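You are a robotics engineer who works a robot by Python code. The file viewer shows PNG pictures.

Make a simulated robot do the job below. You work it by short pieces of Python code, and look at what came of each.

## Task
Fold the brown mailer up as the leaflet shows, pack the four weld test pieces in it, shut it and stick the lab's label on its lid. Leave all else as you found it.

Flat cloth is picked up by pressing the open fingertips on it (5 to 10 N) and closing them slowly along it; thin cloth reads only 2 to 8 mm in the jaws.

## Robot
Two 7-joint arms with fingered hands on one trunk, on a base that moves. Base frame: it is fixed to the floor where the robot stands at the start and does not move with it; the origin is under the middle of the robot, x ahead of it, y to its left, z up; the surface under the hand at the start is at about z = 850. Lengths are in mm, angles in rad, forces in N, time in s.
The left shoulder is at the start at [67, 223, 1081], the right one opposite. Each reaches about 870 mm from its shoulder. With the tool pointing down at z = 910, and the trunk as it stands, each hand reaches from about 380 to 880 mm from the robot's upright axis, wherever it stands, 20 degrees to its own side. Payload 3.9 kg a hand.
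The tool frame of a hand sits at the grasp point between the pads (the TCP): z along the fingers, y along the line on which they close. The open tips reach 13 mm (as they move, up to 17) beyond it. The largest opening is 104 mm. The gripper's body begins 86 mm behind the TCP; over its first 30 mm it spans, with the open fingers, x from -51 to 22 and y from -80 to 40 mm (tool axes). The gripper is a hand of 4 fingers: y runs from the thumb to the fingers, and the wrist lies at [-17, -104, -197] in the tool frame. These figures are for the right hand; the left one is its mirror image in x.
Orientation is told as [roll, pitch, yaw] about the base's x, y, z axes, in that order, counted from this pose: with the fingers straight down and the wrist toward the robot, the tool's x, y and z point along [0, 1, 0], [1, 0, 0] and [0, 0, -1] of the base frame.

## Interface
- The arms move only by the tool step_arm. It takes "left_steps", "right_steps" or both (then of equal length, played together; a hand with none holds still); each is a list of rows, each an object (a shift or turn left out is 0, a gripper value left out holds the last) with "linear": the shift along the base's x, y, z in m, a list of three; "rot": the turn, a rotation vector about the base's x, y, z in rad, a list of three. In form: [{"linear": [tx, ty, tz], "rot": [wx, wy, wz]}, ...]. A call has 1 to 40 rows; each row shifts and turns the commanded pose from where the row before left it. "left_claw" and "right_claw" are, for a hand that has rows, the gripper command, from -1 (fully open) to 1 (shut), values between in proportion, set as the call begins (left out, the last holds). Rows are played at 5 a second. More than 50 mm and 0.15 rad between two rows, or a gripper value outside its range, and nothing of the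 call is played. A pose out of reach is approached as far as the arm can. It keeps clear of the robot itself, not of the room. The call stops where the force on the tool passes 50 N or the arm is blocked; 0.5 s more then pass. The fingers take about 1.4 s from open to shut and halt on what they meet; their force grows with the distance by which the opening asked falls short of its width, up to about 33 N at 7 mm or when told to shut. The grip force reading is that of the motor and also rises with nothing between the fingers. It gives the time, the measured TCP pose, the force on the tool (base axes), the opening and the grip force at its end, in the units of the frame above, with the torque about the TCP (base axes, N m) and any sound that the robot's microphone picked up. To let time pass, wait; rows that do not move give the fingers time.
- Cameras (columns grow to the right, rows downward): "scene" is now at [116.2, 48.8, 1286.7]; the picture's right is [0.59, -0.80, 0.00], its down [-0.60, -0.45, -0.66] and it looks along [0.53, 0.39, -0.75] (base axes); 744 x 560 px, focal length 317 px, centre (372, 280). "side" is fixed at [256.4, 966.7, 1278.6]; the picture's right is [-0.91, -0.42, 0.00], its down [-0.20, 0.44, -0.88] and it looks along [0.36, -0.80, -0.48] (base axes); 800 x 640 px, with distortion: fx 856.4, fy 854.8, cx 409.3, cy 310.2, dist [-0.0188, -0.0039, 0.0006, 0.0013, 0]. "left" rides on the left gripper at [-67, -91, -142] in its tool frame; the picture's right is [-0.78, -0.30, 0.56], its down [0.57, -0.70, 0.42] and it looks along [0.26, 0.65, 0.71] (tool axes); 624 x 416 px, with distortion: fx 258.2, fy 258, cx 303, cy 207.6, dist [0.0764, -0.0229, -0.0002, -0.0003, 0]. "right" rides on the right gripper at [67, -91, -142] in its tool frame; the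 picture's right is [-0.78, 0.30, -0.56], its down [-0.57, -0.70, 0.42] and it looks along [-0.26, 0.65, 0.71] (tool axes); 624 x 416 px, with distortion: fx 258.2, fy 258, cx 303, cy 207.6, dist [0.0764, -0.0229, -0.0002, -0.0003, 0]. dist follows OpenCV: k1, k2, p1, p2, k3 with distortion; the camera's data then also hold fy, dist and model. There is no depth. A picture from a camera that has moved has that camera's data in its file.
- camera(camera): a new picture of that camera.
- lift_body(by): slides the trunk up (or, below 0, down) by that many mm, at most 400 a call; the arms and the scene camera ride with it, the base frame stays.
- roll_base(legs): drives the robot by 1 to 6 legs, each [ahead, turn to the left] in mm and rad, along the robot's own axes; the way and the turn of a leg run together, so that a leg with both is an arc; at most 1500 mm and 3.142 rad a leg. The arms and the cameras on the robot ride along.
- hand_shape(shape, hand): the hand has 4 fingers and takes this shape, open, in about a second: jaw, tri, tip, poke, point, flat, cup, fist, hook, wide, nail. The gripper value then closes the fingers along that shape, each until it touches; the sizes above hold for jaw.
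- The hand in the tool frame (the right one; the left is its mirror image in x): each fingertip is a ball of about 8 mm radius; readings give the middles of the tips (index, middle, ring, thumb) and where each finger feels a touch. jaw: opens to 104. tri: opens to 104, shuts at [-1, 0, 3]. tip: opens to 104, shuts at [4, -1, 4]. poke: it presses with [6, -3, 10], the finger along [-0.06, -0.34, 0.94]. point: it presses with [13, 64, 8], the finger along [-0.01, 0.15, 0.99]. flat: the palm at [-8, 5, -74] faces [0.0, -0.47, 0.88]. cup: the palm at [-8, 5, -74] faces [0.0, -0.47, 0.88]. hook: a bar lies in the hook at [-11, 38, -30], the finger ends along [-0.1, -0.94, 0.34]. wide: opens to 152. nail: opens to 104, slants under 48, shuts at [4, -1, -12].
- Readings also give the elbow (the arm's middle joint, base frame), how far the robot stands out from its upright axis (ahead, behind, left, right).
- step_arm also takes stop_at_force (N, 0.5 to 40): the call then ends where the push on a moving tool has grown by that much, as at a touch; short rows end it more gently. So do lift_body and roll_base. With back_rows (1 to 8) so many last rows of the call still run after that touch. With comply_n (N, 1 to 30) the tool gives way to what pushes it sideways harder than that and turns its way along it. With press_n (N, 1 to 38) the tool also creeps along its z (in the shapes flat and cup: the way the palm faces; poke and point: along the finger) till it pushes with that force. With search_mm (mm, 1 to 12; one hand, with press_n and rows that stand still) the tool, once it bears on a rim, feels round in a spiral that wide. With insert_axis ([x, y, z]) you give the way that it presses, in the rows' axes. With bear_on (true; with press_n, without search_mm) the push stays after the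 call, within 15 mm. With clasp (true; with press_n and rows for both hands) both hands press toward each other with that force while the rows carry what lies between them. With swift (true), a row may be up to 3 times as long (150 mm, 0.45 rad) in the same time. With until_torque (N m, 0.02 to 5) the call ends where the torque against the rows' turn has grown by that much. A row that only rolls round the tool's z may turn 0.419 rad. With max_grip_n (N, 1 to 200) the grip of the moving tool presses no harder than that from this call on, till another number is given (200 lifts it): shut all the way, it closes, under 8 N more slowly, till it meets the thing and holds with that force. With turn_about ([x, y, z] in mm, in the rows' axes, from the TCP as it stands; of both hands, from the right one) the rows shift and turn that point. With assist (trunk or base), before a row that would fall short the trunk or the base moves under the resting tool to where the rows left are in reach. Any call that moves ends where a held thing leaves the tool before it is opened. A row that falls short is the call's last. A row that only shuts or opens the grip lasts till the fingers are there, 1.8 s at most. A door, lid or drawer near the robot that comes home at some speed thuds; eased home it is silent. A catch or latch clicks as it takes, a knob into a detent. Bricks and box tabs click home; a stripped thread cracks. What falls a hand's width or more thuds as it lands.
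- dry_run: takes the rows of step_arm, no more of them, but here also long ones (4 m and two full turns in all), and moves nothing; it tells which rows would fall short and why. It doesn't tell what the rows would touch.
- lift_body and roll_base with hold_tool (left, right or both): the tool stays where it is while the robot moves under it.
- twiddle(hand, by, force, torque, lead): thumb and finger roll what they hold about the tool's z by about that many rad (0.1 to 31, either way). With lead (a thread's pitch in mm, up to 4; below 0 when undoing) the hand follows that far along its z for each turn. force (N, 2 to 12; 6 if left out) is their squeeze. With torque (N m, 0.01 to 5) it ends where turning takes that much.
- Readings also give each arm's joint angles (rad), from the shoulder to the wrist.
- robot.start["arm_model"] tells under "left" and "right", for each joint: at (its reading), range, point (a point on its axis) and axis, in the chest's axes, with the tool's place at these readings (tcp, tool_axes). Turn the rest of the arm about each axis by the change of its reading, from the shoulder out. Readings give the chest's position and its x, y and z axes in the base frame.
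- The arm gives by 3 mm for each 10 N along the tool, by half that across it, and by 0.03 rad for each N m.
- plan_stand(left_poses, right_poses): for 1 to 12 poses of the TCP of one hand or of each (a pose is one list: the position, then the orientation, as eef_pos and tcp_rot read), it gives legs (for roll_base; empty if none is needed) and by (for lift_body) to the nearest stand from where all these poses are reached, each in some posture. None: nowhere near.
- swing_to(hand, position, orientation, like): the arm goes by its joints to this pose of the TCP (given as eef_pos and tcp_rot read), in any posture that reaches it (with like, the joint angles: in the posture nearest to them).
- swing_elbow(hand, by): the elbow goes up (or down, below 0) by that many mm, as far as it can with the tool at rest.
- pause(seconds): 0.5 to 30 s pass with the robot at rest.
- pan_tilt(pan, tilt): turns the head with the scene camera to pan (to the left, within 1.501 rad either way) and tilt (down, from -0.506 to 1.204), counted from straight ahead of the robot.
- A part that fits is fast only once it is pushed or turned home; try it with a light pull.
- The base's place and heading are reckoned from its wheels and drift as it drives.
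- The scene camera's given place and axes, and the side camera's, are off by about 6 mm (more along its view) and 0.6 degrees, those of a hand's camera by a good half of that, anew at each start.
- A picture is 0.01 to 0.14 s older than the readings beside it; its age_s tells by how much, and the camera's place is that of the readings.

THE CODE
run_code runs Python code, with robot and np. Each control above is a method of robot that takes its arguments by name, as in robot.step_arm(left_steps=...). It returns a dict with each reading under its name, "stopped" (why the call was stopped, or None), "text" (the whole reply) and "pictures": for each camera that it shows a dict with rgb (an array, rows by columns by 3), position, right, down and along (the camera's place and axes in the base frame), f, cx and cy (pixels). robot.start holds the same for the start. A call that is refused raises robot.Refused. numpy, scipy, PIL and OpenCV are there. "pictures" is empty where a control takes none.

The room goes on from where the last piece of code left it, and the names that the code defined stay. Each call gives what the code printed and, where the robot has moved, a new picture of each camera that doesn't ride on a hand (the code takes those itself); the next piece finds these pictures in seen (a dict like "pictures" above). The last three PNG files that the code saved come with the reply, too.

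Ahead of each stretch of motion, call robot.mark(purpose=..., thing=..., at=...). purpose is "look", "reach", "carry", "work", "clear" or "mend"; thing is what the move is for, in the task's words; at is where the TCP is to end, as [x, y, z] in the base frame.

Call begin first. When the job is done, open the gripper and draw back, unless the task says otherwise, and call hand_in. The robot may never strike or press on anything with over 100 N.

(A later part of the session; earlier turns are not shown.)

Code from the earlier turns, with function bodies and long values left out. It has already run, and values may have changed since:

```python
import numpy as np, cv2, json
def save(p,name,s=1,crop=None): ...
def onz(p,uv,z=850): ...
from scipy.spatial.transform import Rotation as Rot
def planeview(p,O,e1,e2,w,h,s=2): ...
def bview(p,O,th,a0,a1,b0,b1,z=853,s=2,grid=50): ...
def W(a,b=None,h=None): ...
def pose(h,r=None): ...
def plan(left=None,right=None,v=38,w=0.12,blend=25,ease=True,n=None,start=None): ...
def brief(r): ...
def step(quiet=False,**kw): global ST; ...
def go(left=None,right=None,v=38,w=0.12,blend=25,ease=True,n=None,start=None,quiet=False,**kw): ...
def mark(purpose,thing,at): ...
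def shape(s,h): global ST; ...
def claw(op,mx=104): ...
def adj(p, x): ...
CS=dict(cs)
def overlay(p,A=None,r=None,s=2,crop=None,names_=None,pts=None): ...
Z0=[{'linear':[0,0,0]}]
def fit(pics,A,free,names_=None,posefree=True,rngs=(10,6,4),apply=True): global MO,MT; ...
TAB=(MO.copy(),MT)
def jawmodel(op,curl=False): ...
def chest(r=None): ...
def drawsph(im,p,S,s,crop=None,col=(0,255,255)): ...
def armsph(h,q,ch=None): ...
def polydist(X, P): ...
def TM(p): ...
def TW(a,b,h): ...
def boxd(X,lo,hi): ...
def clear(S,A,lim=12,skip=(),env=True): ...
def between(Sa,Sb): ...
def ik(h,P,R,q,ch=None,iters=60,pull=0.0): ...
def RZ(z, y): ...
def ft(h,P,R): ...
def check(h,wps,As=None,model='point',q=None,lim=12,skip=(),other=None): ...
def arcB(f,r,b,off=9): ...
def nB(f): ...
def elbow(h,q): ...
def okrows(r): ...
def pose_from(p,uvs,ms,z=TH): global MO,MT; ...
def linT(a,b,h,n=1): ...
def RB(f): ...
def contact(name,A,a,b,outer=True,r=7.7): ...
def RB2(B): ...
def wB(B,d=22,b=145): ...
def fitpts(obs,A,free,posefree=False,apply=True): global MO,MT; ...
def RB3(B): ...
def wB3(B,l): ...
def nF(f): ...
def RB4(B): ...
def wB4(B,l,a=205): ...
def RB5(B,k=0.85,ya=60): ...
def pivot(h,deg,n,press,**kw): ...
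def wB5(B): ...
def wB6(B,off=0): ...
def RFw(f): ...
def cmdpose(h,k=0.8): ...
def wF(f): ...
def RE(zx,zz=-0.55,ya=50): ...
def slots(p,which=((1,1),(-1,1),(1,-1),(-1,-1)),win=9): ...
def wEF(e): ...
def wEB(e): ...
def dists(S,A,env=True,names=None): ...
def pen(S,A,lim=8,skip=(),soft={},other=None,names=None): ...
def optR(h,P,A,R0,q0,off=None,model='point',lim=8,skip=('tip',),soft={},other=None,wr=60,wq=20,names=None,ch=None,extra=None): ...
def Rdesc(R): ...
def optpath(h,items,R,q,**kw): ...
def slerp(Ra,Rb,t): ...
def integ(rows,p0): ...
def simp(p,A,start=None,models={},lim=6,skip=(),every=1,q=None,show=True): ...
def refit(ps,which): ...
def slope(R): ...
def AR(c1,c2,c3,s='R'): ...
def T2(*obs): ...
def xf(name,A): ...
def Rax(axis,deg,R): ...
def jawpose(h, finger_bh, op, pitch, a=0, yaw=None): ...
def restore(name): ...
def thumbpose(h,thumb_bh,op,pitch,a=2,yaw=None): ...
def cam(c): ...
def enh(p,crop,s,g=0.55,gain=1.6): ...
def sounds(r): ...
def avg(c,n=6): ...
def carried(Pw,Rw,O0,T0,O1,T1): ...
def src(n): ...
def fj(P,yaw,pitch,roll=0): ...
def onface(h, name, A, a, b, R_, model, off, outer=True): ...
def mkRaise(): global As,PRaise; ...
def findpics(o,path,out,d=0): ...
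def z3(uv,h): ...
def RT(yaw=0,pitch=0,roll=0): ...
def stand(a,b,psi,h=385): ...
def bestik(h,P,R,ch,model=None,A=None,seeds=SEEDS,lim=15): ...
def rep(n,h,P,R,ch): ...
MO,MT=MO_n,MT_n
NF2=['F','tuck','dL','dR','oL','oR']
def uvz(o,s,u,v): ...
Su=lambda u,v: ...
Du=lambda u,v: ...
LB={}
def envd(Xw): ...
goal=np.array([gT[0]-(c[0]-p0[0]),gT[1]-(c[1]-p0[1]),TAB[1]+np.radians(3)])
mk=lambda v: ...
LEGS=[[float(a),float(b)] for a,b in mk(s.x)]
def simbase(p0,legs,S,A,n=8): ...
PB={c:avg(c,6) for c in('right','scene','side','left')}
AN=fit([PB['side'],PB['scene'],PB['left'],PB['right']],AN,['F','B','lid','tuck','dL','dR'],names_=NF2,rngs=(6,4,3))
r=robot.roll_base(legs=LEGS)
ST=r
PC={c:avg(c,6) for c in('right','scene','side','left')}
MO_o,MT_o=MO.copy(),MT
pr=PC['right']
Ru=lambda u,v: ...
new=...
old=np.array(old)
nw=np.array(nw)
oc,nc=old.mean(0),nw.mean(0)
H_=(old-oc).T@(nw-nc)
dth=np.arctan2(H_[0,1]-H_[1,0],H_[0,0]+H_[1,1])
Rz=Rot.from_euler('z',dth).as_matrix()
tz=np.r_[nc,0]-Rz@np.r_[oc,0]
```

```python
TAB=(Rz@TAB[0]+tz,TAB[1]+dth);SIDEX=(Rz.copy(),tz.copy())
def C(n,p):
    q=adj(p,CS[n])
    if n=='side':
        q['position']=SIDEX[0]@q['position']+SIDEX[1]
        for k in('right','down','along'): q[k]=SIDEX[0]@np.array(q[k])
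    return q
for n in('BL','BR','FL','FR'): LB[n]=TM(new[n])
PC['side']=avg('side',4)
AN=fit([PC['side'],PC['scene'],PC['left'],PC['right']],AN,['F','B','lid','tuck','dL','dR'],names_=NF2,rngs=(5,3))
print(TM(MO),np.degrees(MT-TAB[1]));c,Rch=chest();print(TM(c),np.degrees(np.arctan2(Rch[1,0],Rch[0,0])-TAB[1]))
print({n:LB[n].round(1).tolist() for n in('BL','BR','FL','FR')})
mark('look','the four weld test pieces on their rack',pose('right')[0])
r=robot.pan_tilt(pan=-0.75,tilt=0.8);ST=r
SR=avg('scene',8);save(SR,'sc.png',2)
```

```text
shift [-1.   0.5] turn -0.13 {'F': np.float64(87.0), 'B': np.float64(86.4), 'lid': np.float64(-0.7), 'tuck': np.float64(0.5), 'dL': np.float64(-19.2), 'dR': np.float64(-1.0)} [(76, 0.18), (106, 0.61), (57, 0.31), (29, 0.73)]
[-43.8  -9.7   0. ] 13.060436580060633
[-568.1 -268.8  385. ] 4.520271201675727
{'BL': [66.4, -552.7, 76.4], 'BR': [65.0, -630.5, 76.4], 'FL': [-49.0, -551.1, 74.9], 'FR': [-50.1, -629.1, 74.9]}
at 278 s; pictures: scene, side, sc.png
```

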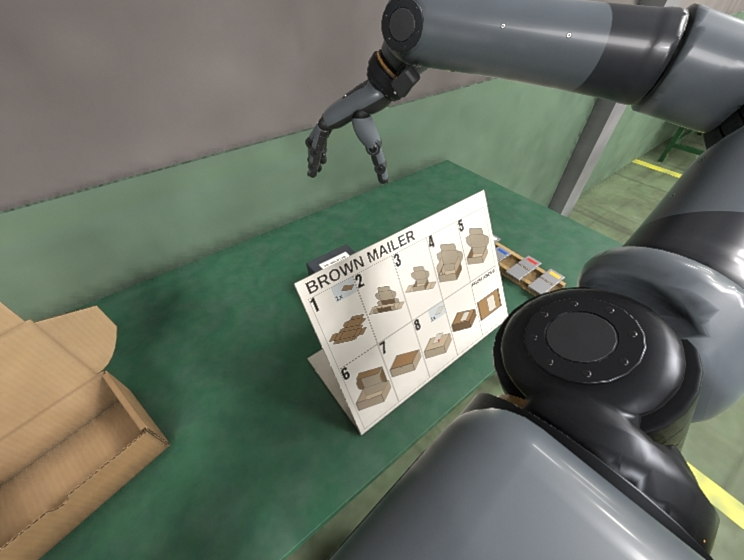

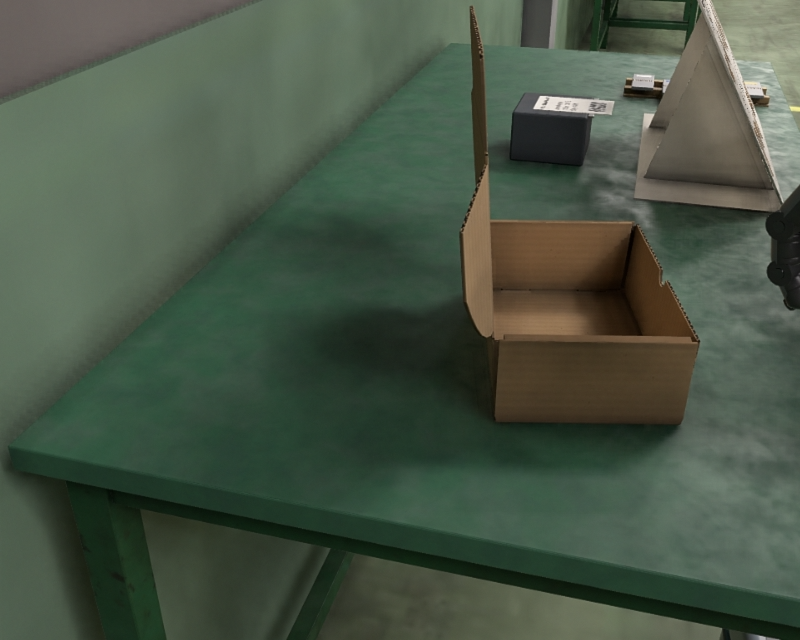

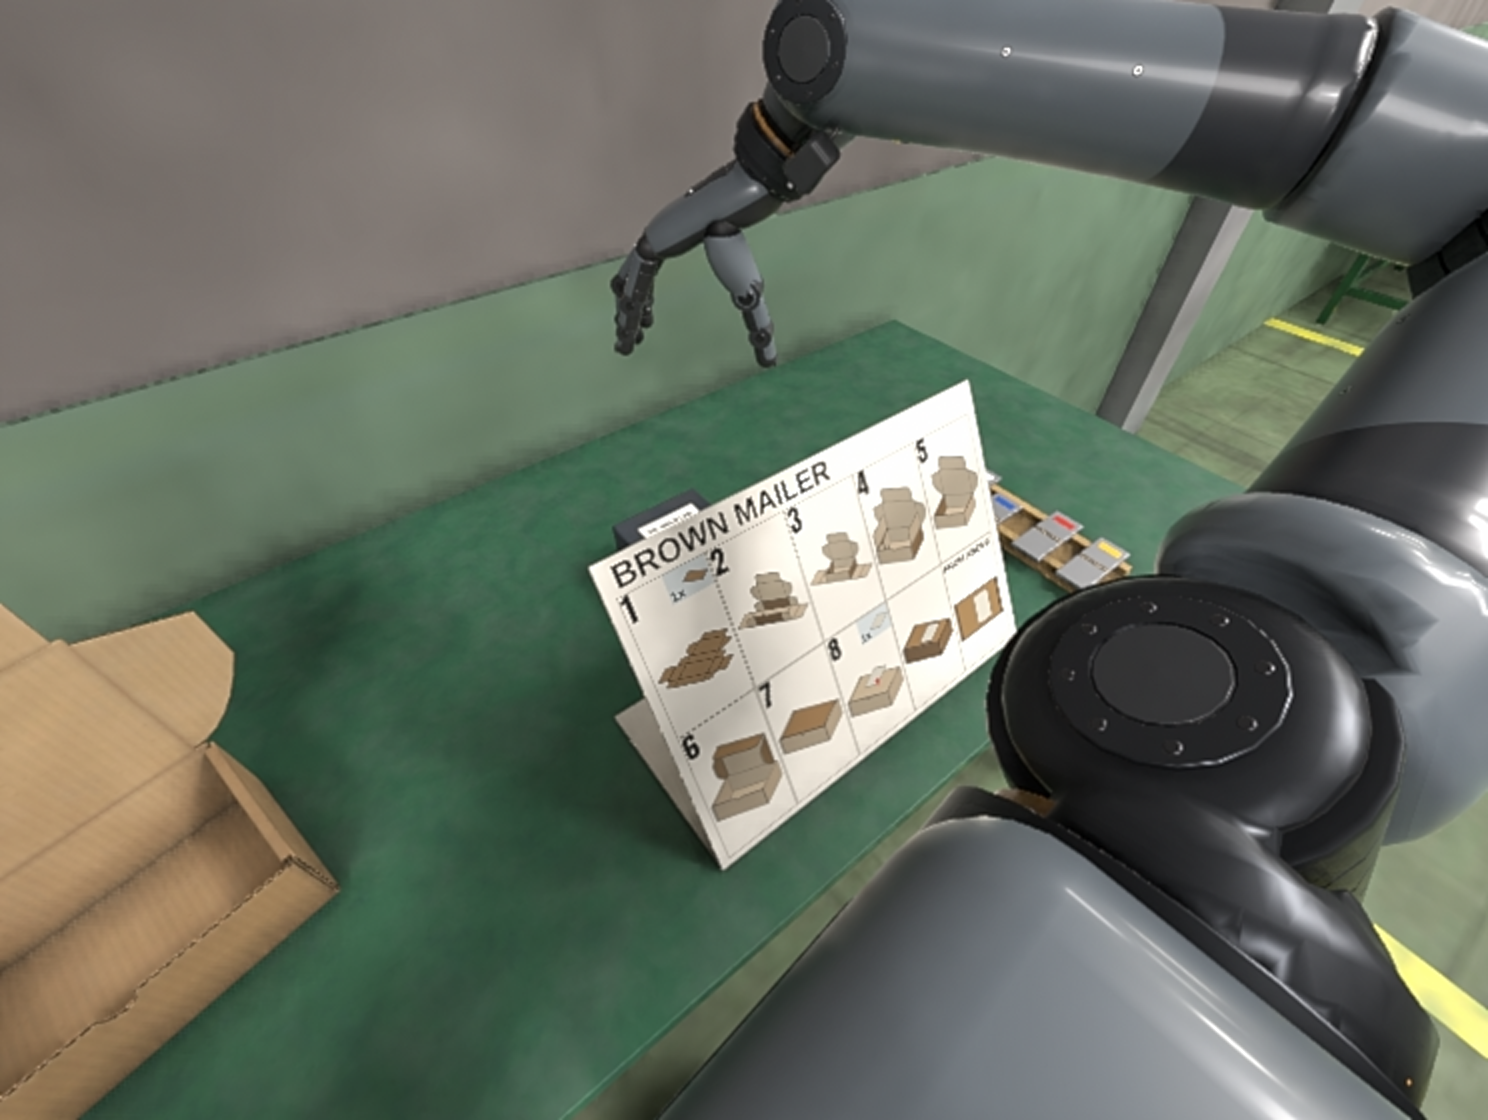

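```python
SD=avg('side',10)
save(enh(SR,(485,228,575,300),14,g=1.0,gain=1.0),'a.png');save(enh(SD,(615,60,785,115),8,g=0.9,gain=1.1),'b.png')
e2=np.array([-133+285.3,0,261.6]);e2/=np.linalg.norm(e2);Rt_=Rot.from_euler('z',TAB[1]).as_matrix()
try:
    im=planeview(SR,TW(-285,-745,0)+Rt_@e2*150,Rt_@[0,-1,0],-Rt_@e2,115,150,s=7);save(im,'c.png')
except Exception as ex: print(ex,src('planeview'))
```

```text
at 282 s; pictures: a.png, b.png, c.png
```

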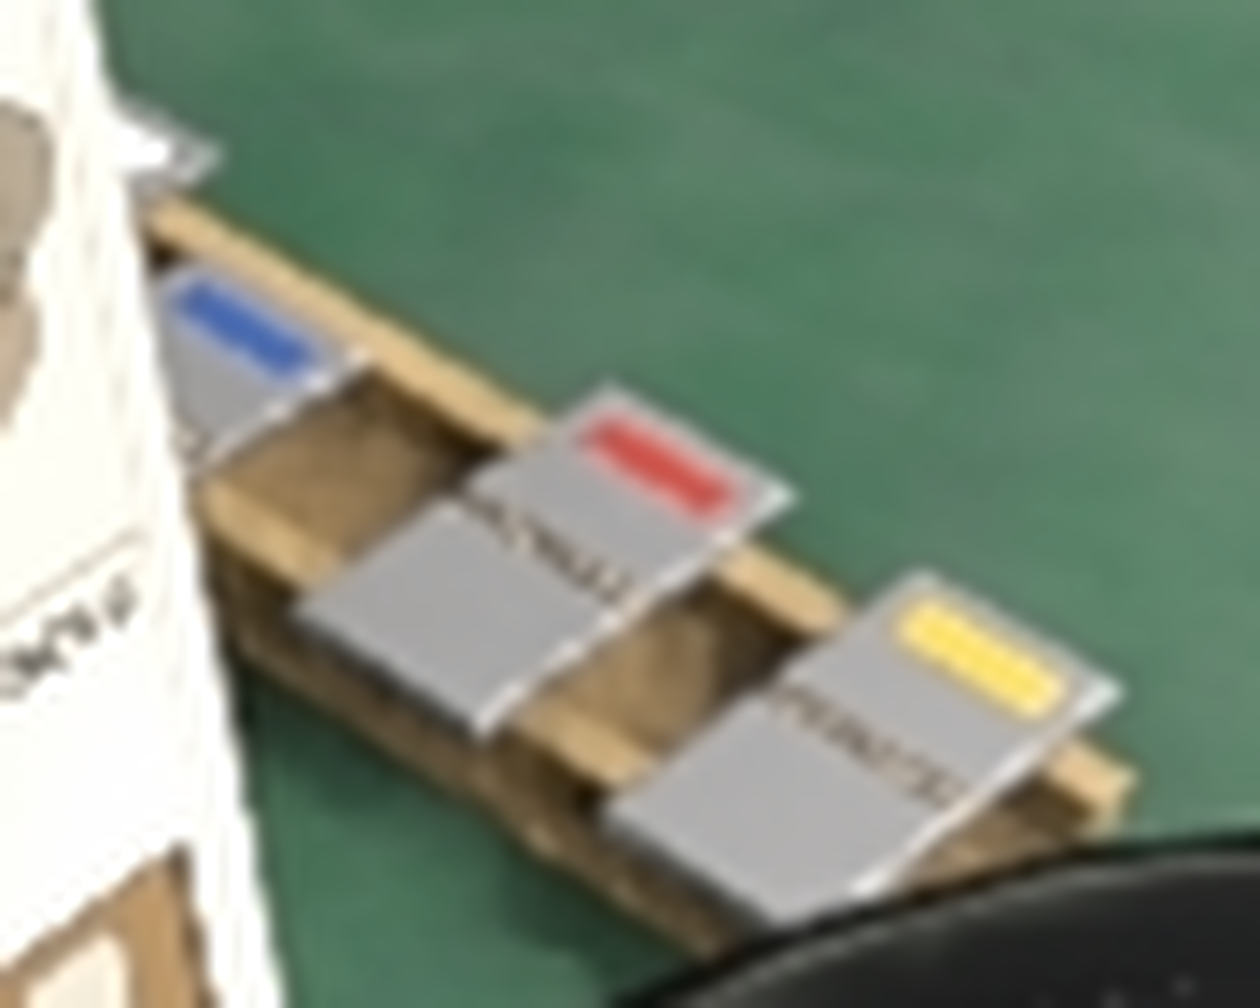

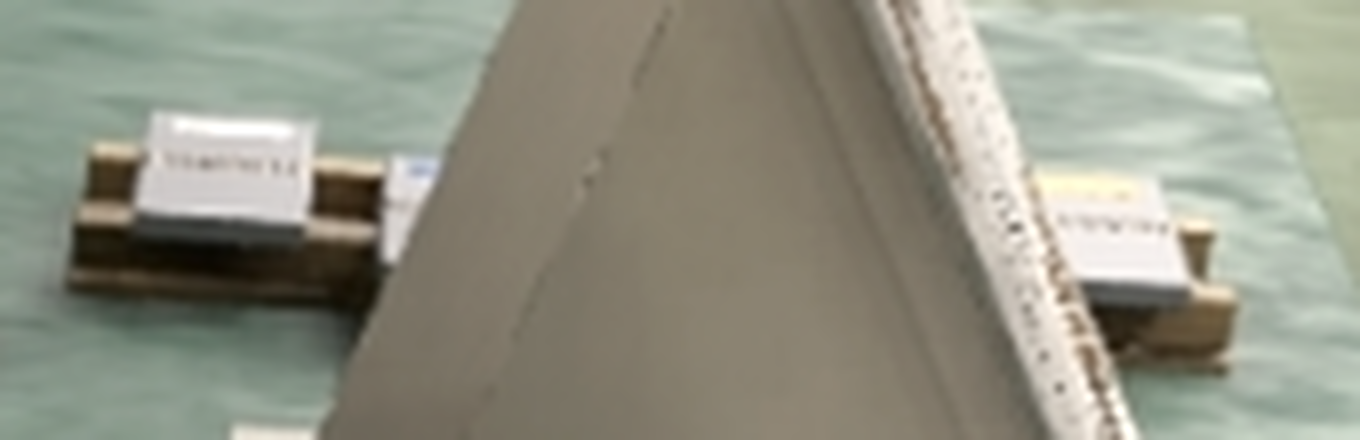

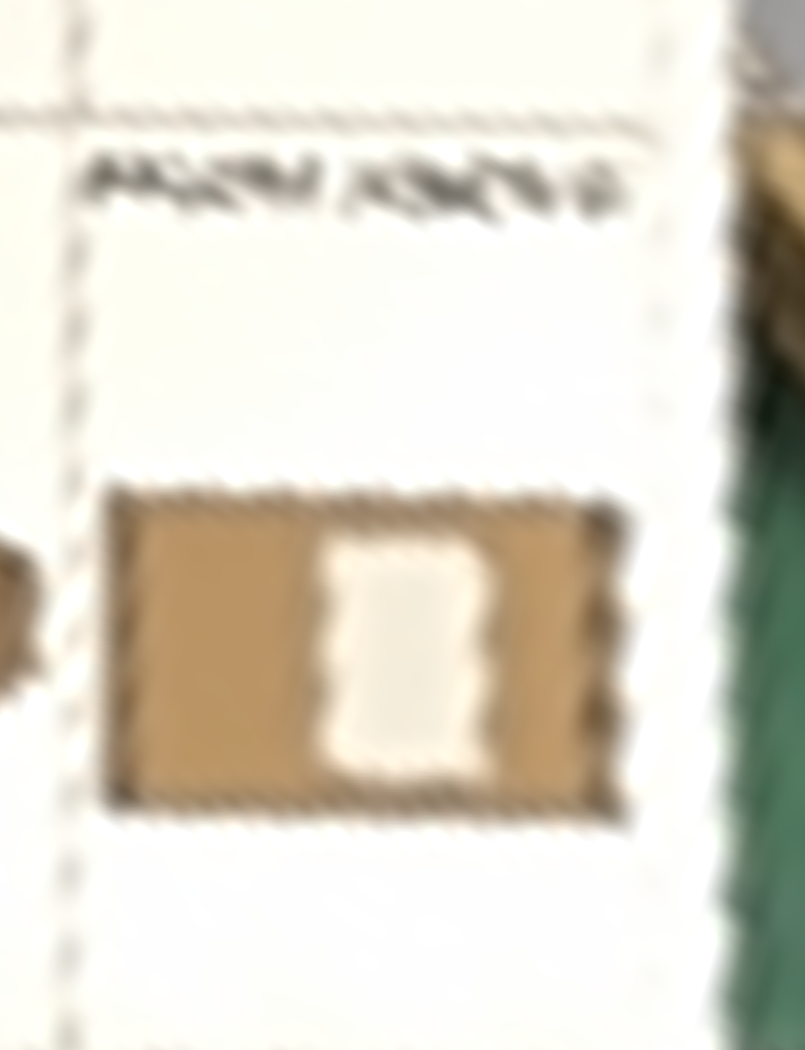

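```python
Su=lambda u,v:(SR,uvz((485,228),14,u,v));Du=lambda u,v:(SD,uvz((615,60),8,u,v))
for n,ob in {'yFR':[Su(1122,686),Du(1160,175)],'yFL':[Su(787,922),Du(1192,287)],'wFR':[Su(220,150),Du(319,119)],'bBR':[Su(195,258),Du(393,155)],'rail FR':[Su(1137,775),Du(1215,225)]}.items():
    X,e=T2(*ob);print(n,TM(X).round(1),e)
for hh in(25,):
    for n,uv in {'yFR':(1122,686),'yBR':(922,568),'yBL':(606,812),'yFL':(787,922),'rFR':(797,491),'rBR':(610,381),'rBL':(298,607),'rFL':(478,722),'bFR':(372,355),'bBR':(195,258),'wFR':(220,150)}.items(): print(n,TM(onz(SR,[Su(*uv)[1]],849.7+hh)[0]).round(1))
print('leaflet TR',TM(onz(SR,[(968/2,380/2)],849.7+262)[0]).round(),'TL',TM(onz(SR,[(589/2,567/2)],849.7+262)[0]).round(),'FL',TM(onz(SR,[(724/2,869/2)],849.7)[0]).round())
r=robot.camera(camera='right');print(r['text'][:900])
```

```text
yFR [ -309.7 -1041.7    23.2] [0.7, 0.7]
yFL [-305.6 -941.6   22.8] [1.4, 1.4]
wFR [ -114.7 -1044.3    23.3] [0.6, 0.6]
bBR [ -132.3 -1011.8    23.2] [0.8, 0.8]
rail FR [ -321.9 -1032.1    15. ] [0.3, 0.3]
yFR [ -310.8 -1038.7    25. ]
yBR [ -271.9 -1039.1    25. ]
yBL [-270.9 -939.    25. ]
yFL [-304.8 -940.3   25. ]
rFR [ -246.  -1040.1    25. ]
rBR [ -206.4 -1040.4    25. ]
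rBL [-206.5 -940.6   25. ]
rFL [-244.1 -940.7   25. ]
bFR [ -173.3 -1011.2    25. ]
bBR [ -134.1 -1008.9    25. ]
wFR [ -116.4 -1041.4    25. ]
leaflet TR [-142. -842.  262.] TL [-134. -419.  262.] FL [-287. -417.    0.]
taken
at 284 s; pictures: none, as the robot has not moved
```

```python
mark('reach','yellow weld test piece',TW(-290,-993,90))
r=shape('tri','right');print(r['right_fingertips'],r['right_opening'])
wr=[(TW(-110,-880,325),RT(8)),(TW(-230,-990,200),RT(0)),(TW(-290,-993,85),RT(0))]
p=plan(right=wr,v=44,w=0.12,blend=50)
simp(p,AN,models={'right':jawmodel(60),'left':jawmodel(50)},lim=50,every=2)
t=robot.dry_run(**p)['text'];print(t[:300])
save(cam('right'),'r.png',2)
```

```text
[[12.0, 58.4, 2.5], [-10.2, 59.8, 3.9], [-29.2, -7.3, -48.9], [0.8, -60.1, 0.7]] 93.7
0  r[-134, -579, 340] [] 
2  r[-170, -650, 336] [] 
4  r[-208, -727, 331] [] 
6  r[-248, -804, 325] [] 
8  r[-303, -856, 288] [('index', 'leaflet', 49)] 
10  r[-362, -890, 236] [] 
12  r[-416, -909, 173] [] 
14  r[-453, -904, 102] [] 
15  r[-462, -902, 85] [] 
{'left': [-0.27, 0.94, 0.77, 2.05, 1.64, -1.73, -0.69], 'right': [1.49, 2.27, -2.28, 1.32, 2.84, -0.73, -1.32]}
every row is in reach
right fingertips at the last pose, as now bent (base frame): [[412.0, -714.0, 931.0], [418.0, -736.0, 930.0], [356.0, -768.0, 988.0], [298.0, -749.0, 933.0]]
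at 286 s; pictures: scene, side, r.png
```

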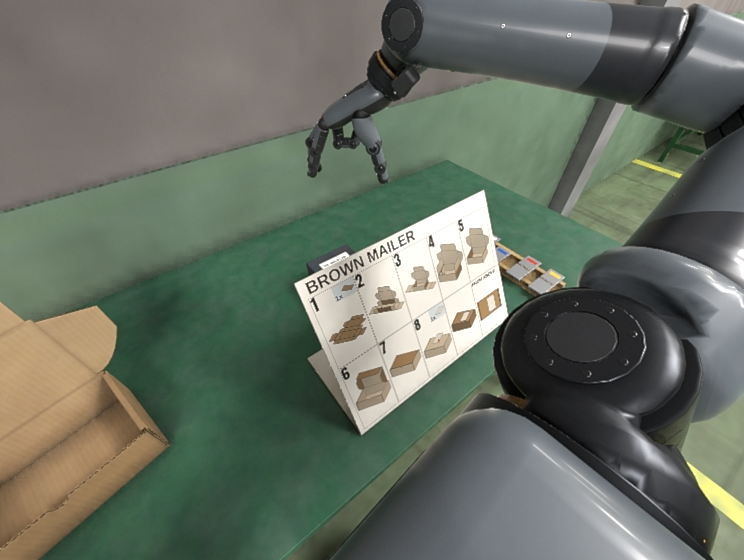

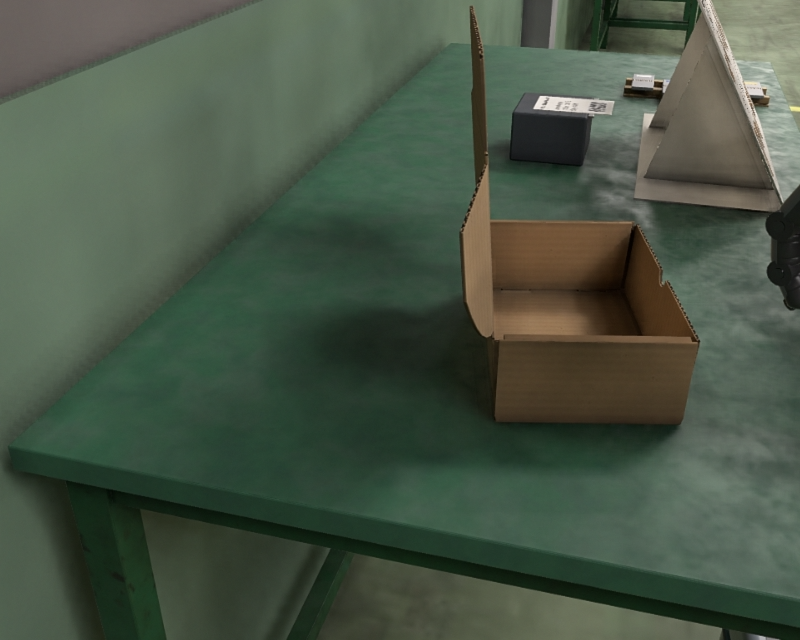

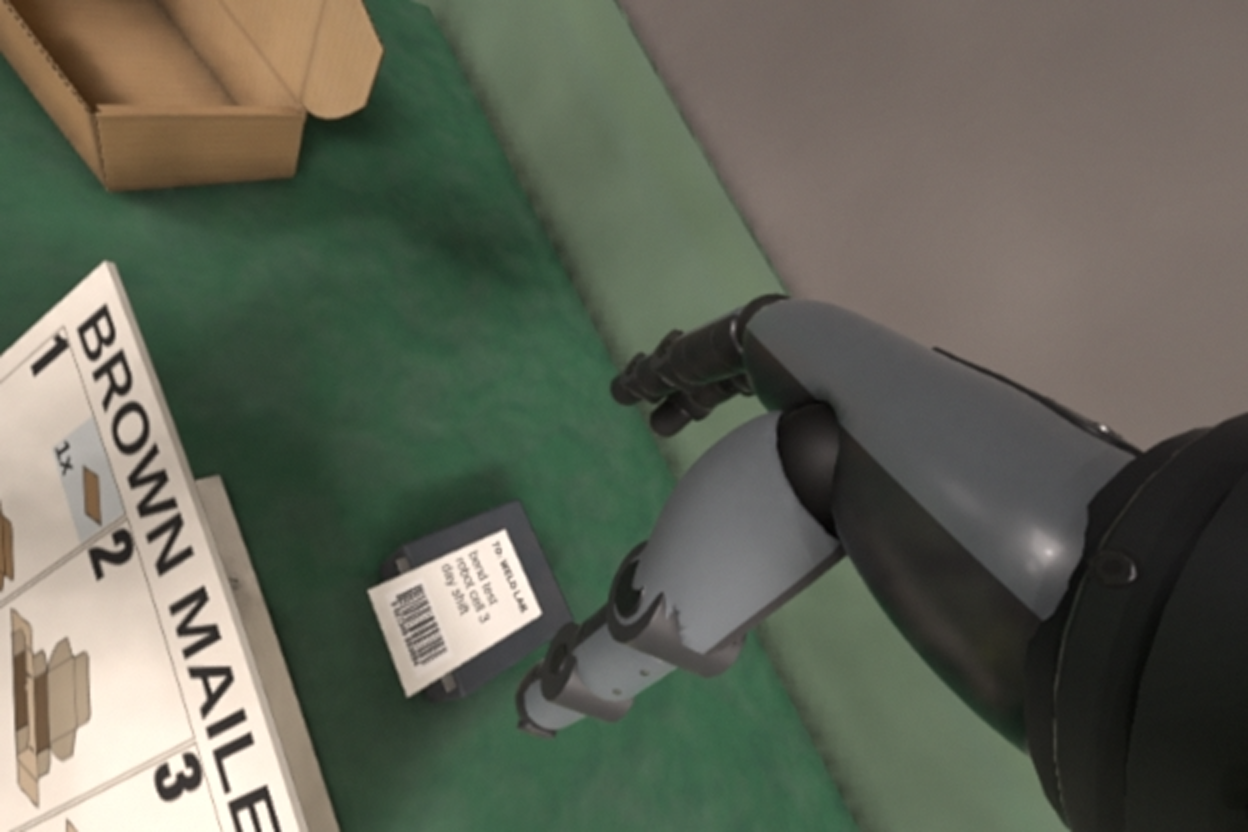

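```python
r=step(right_claw=claw(48),max_grip_n=200,**p);print(sounds(r),TM(pose('right')[0]),r['right_fingertips'])
PR=avg('right',6);save(PR,'r.png',2);SR2=avg('scene',4);save(enh(SR2,(440,150,640,320),6,g=1.0,gain=1.0),'sc.png')
```

```text
stopped: None | t 291.7 | chest z 1235.2
left M [-121.7  283.8  203.9] ypr [-55.6  -0.3  -0. ] F [ 0.1  0.5 -0.1] T [-0.02, -0.01, 0.0] op 50.3 g 0.0 jaw
    tips [[-111.0, 251.2, 200.0], [-93.9, 263.7, 200.3], [-77.4, 275.1, 204.8], [-141.3, 311.6, 201.1]] q [-0.26, 0.94, 0.77, 2.05, 1.64, -1.73, -0.69]
right M [-462.4 -903.4   84.6] ypr [-13.   -0.1   0.1] F [-0.1  0.4 -0.2] T [-0.01, 0.05, 0.0] op 46.9 g 0.1 tri
    tips [[-429.1, -900.9, 80.8], [-433.6, -921.3, 81.0], [-475.7, -931.2, 138.8], [-495.4, -896.3, 82.2]] q [1.64, 2.32, -2.34, 1.33, 2.68, -0.74, -1.24]
  * right joints allow a turn about the tool's z of [0.524, -0.698]
[] [-290.1 -994.2   84.6] [[9.9, 31.9, 3.9], [-11.0, 32.1, 3.6], [-30.0, -6.6, -54.2], [-0.5, -33.7, 2.4]]
at 292 s; pictures: scene, side, r.png, sc.png
```

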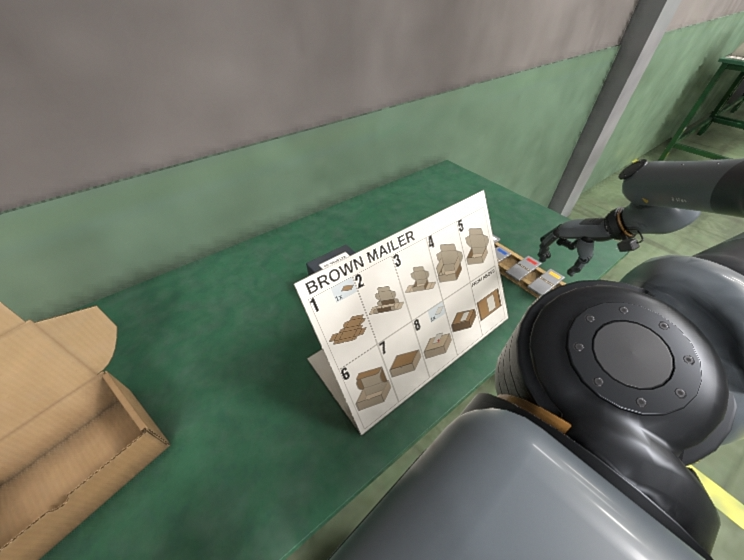

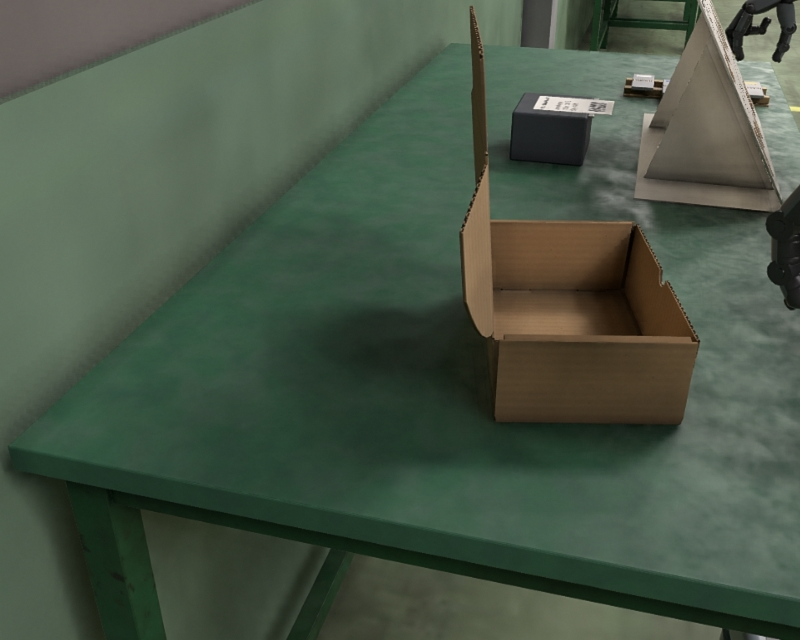

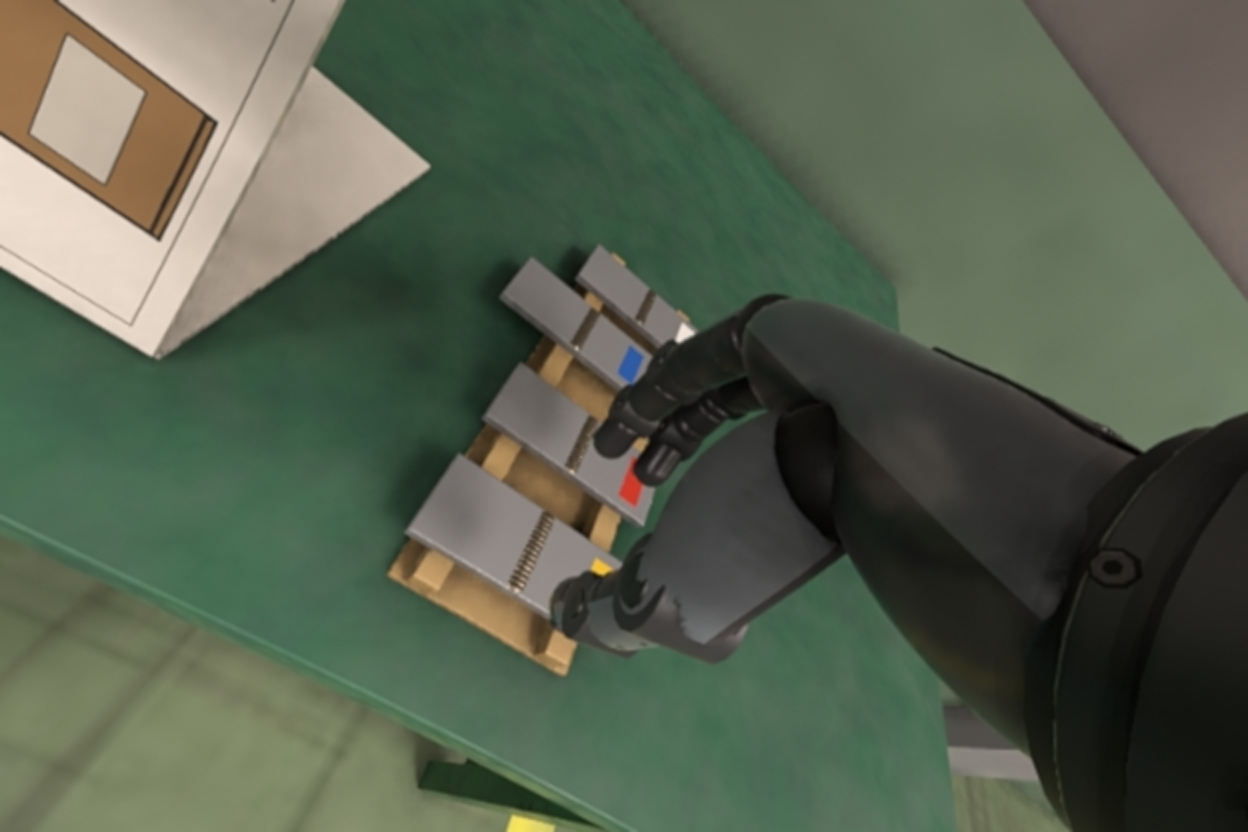

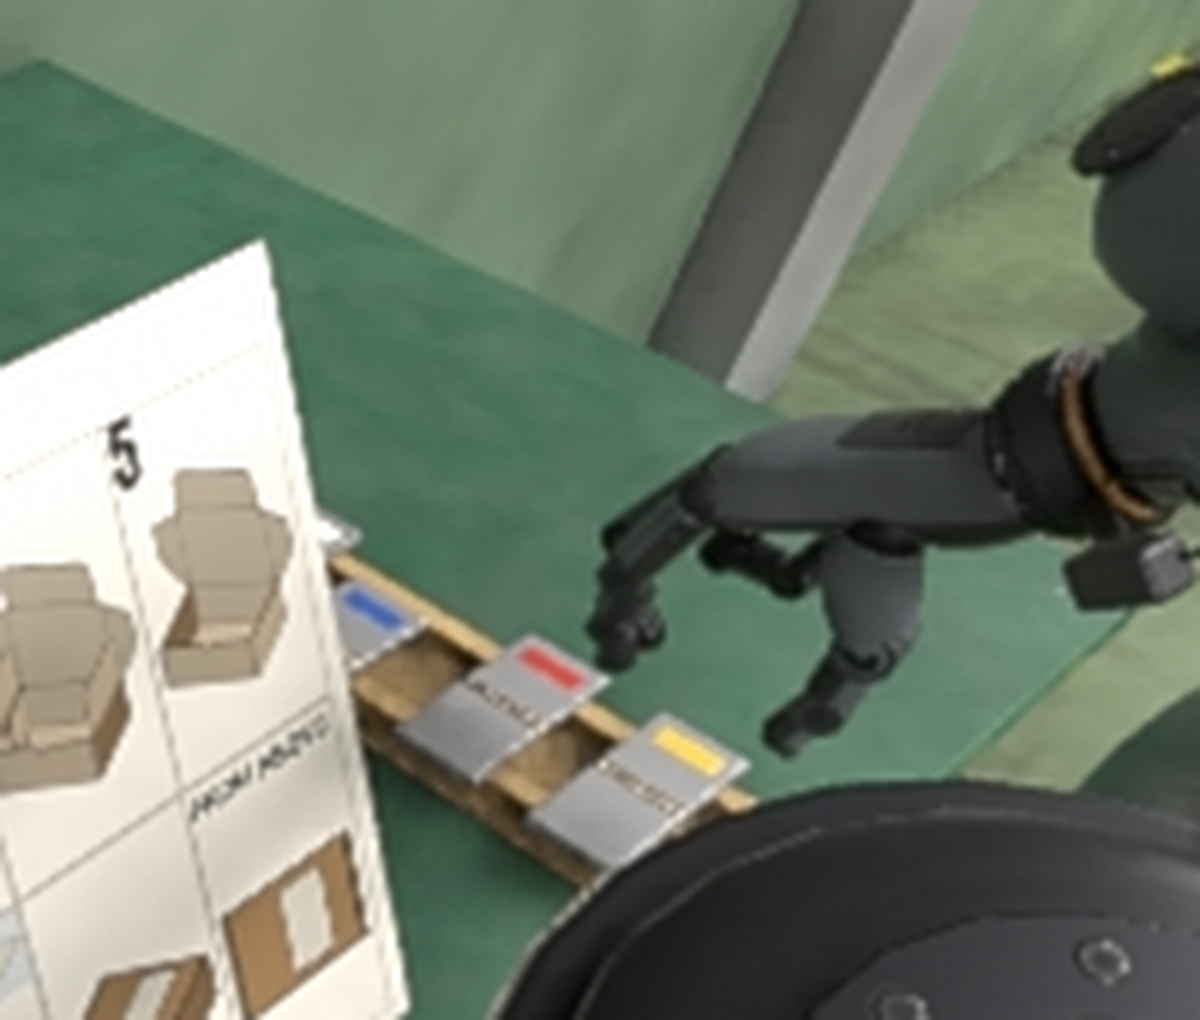

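```python
save(enh(PR,(185,110,355,345),5.5,g=0.9,gain=1.1),'r.png')
save(bview(PR,TAB[0],TAB[1],-345,-55,-1065,-895,z=849.7+23,s=4.5,grid=20),'b.png')
```

```text
at 292 s; pictures: r.png, b.png
```

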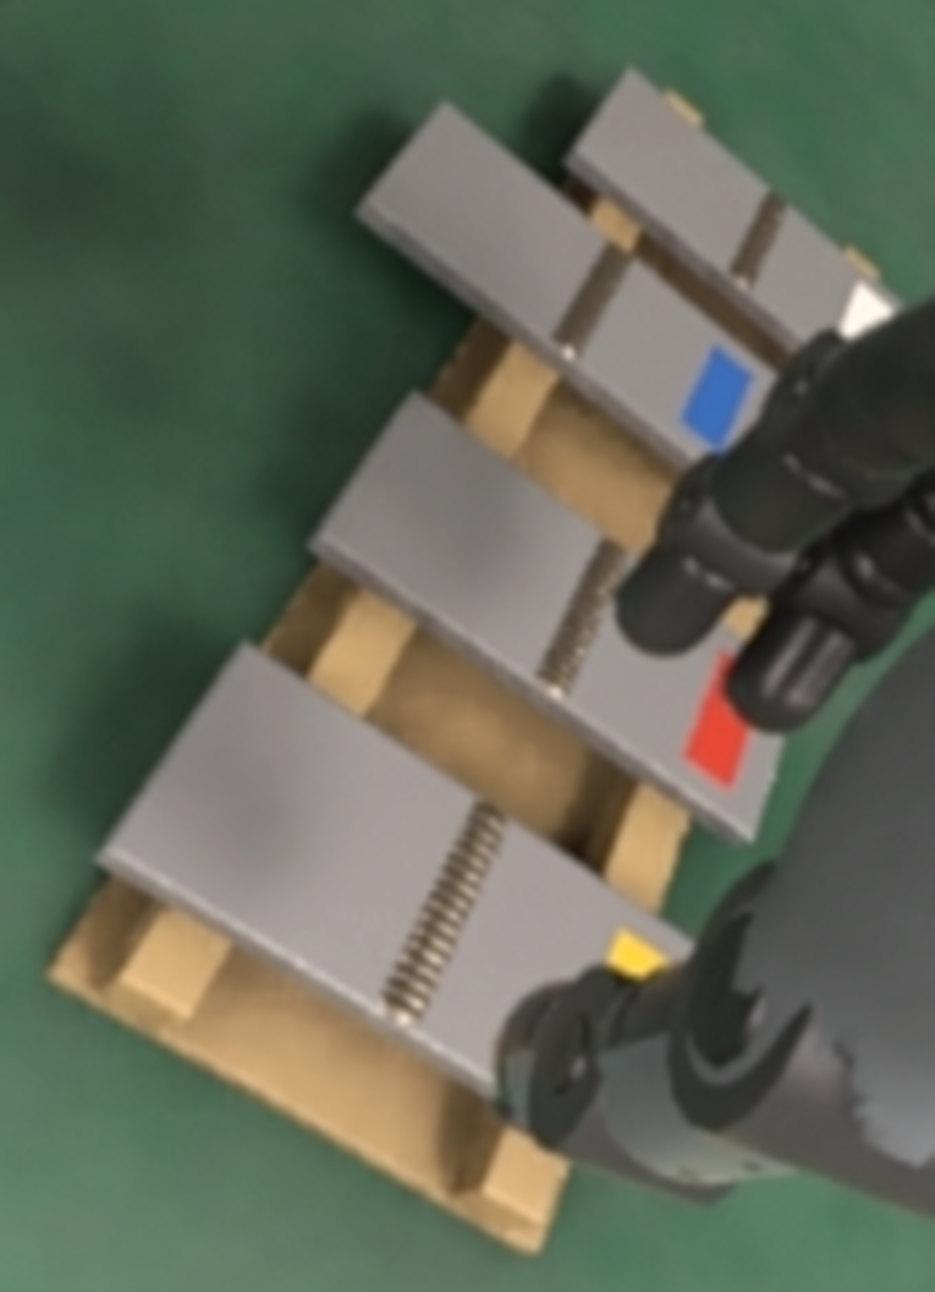

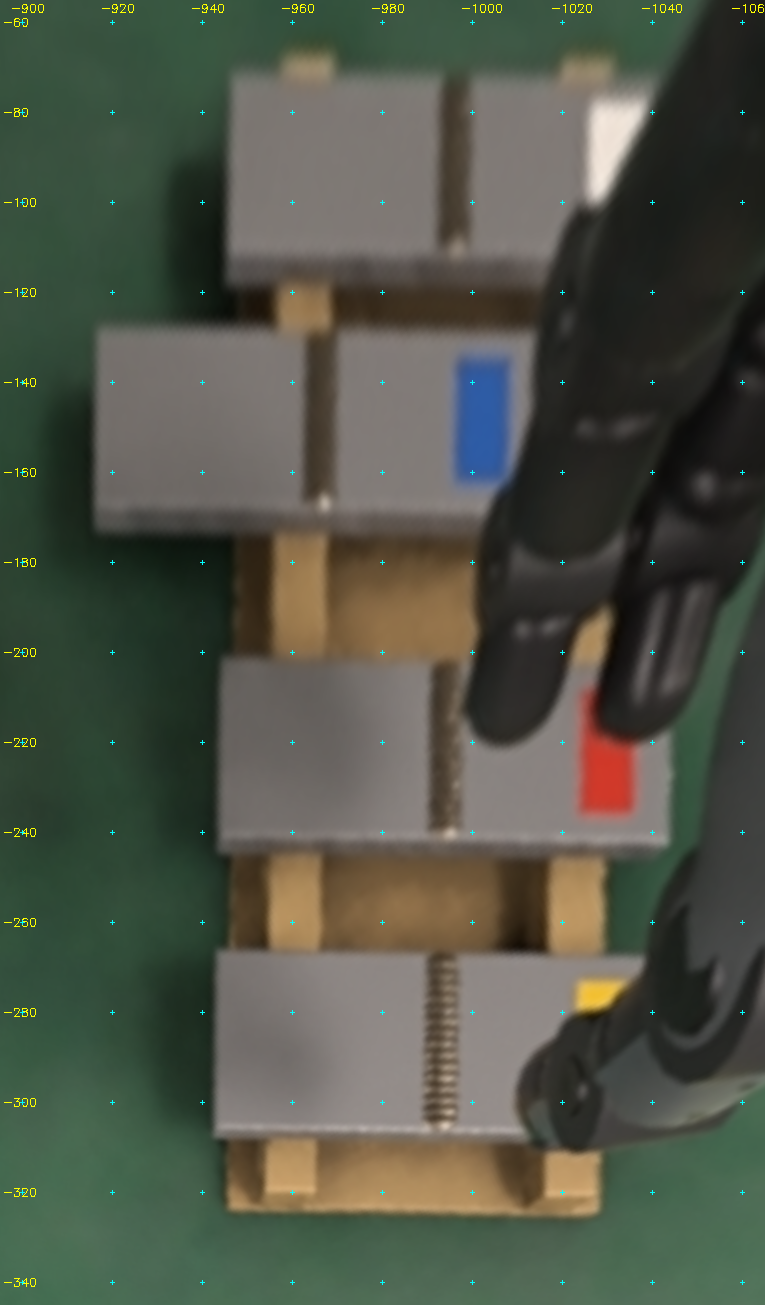

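```python
PCS={'yellow':(-286.7,-993.0),'red':(-221.8,-993.8),'blue':(-148.3,-966.5),'white':(-92.2,-996.0)}
RG=RT(-0.6)
a_,b_=PCS['yellow'];G=(TW(a_+0.8,b_-0.5,23.2),RG)
mark('reach','yellow weld test piece',G[0])
r=go(right=[(G[0]+[0,0,30],RG),G],v=20,blend=10,quiet=True);print(TM(pose('right')[0]),r['right_ft_force'],r.get('right_touch'))
p1=cam('right')
if not r.get('right_touch'):
    r=step(right_steps=Z0*1,right_claw=1,max_grip_n=18);print(sounds(r),TM(pose('right')[0]),r['right_fingertips'])
save(np.hstack([enh(p1,(200,130,400,350),3.3,g=.9,gain=1.1),enh(cam('right'),(200,130,400,350),3.3,g=.9,gain=1.1)]),'r.png')
```

```text
[-285.7 -994.6   28.5] [-0.2, -0.8, 0.2] None
stopped: None | t 295.4 | chest z 1234.4
left M [-120.8  284.1  204. ] ypr [-55.6  -0.4  -0. ] F [ 0.6 -0.2 -0.6] T [-0.02, 0.01, 0.0] op 50.3 g 0.0 jaw
    tips [[-110.0, 251.4, 200.2], [-92.9, 263.9, 200.5], [-76.4, 275.3, 205.0], [-140.3, 311.9, 201.1]] q [-0.26, 0.94, 0.77, 2.05, 1.64, -1.73, -0.69]
right M [-458.3 -903.9   31.8] ypr [-13.6  -0.1   0.1] F [-1.2  0.7  5.7] T [-0.05, 0.1, -0.03] op 28.0 g 17.1 tri
    tips [[-438.3, -900.9, 29.5], [-440.6, -919.3, 29.3], [-472.8, -931.4, 92.1], [-477.2, -899.7, 29.5]] q [2.18, 2.55, -2.56, 1.28, 2.13, -0.81, -1.04]
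  * left_mean force [0.15, -0.07, 0.04]
  * right_mean force [-0.43, -0.03, 2.14]
  * right_touch [[12.0, 17.4, 11.7], [-14.0, 17.5, 10.6], None, [-4.0, -20.7, 10.1]]
  * right joints allow a turn about the tool's z of [0.349, 0.0]
[] [-286.  -993.8   31.8] [[7.7, 18.7, 2.4], [-10.8, 20.8, 2.6], [-30.1, -7.5, -60.3], [-0.4, -19.4, 2.3]]
at 295 s; pictures: scene, side, r.png
```

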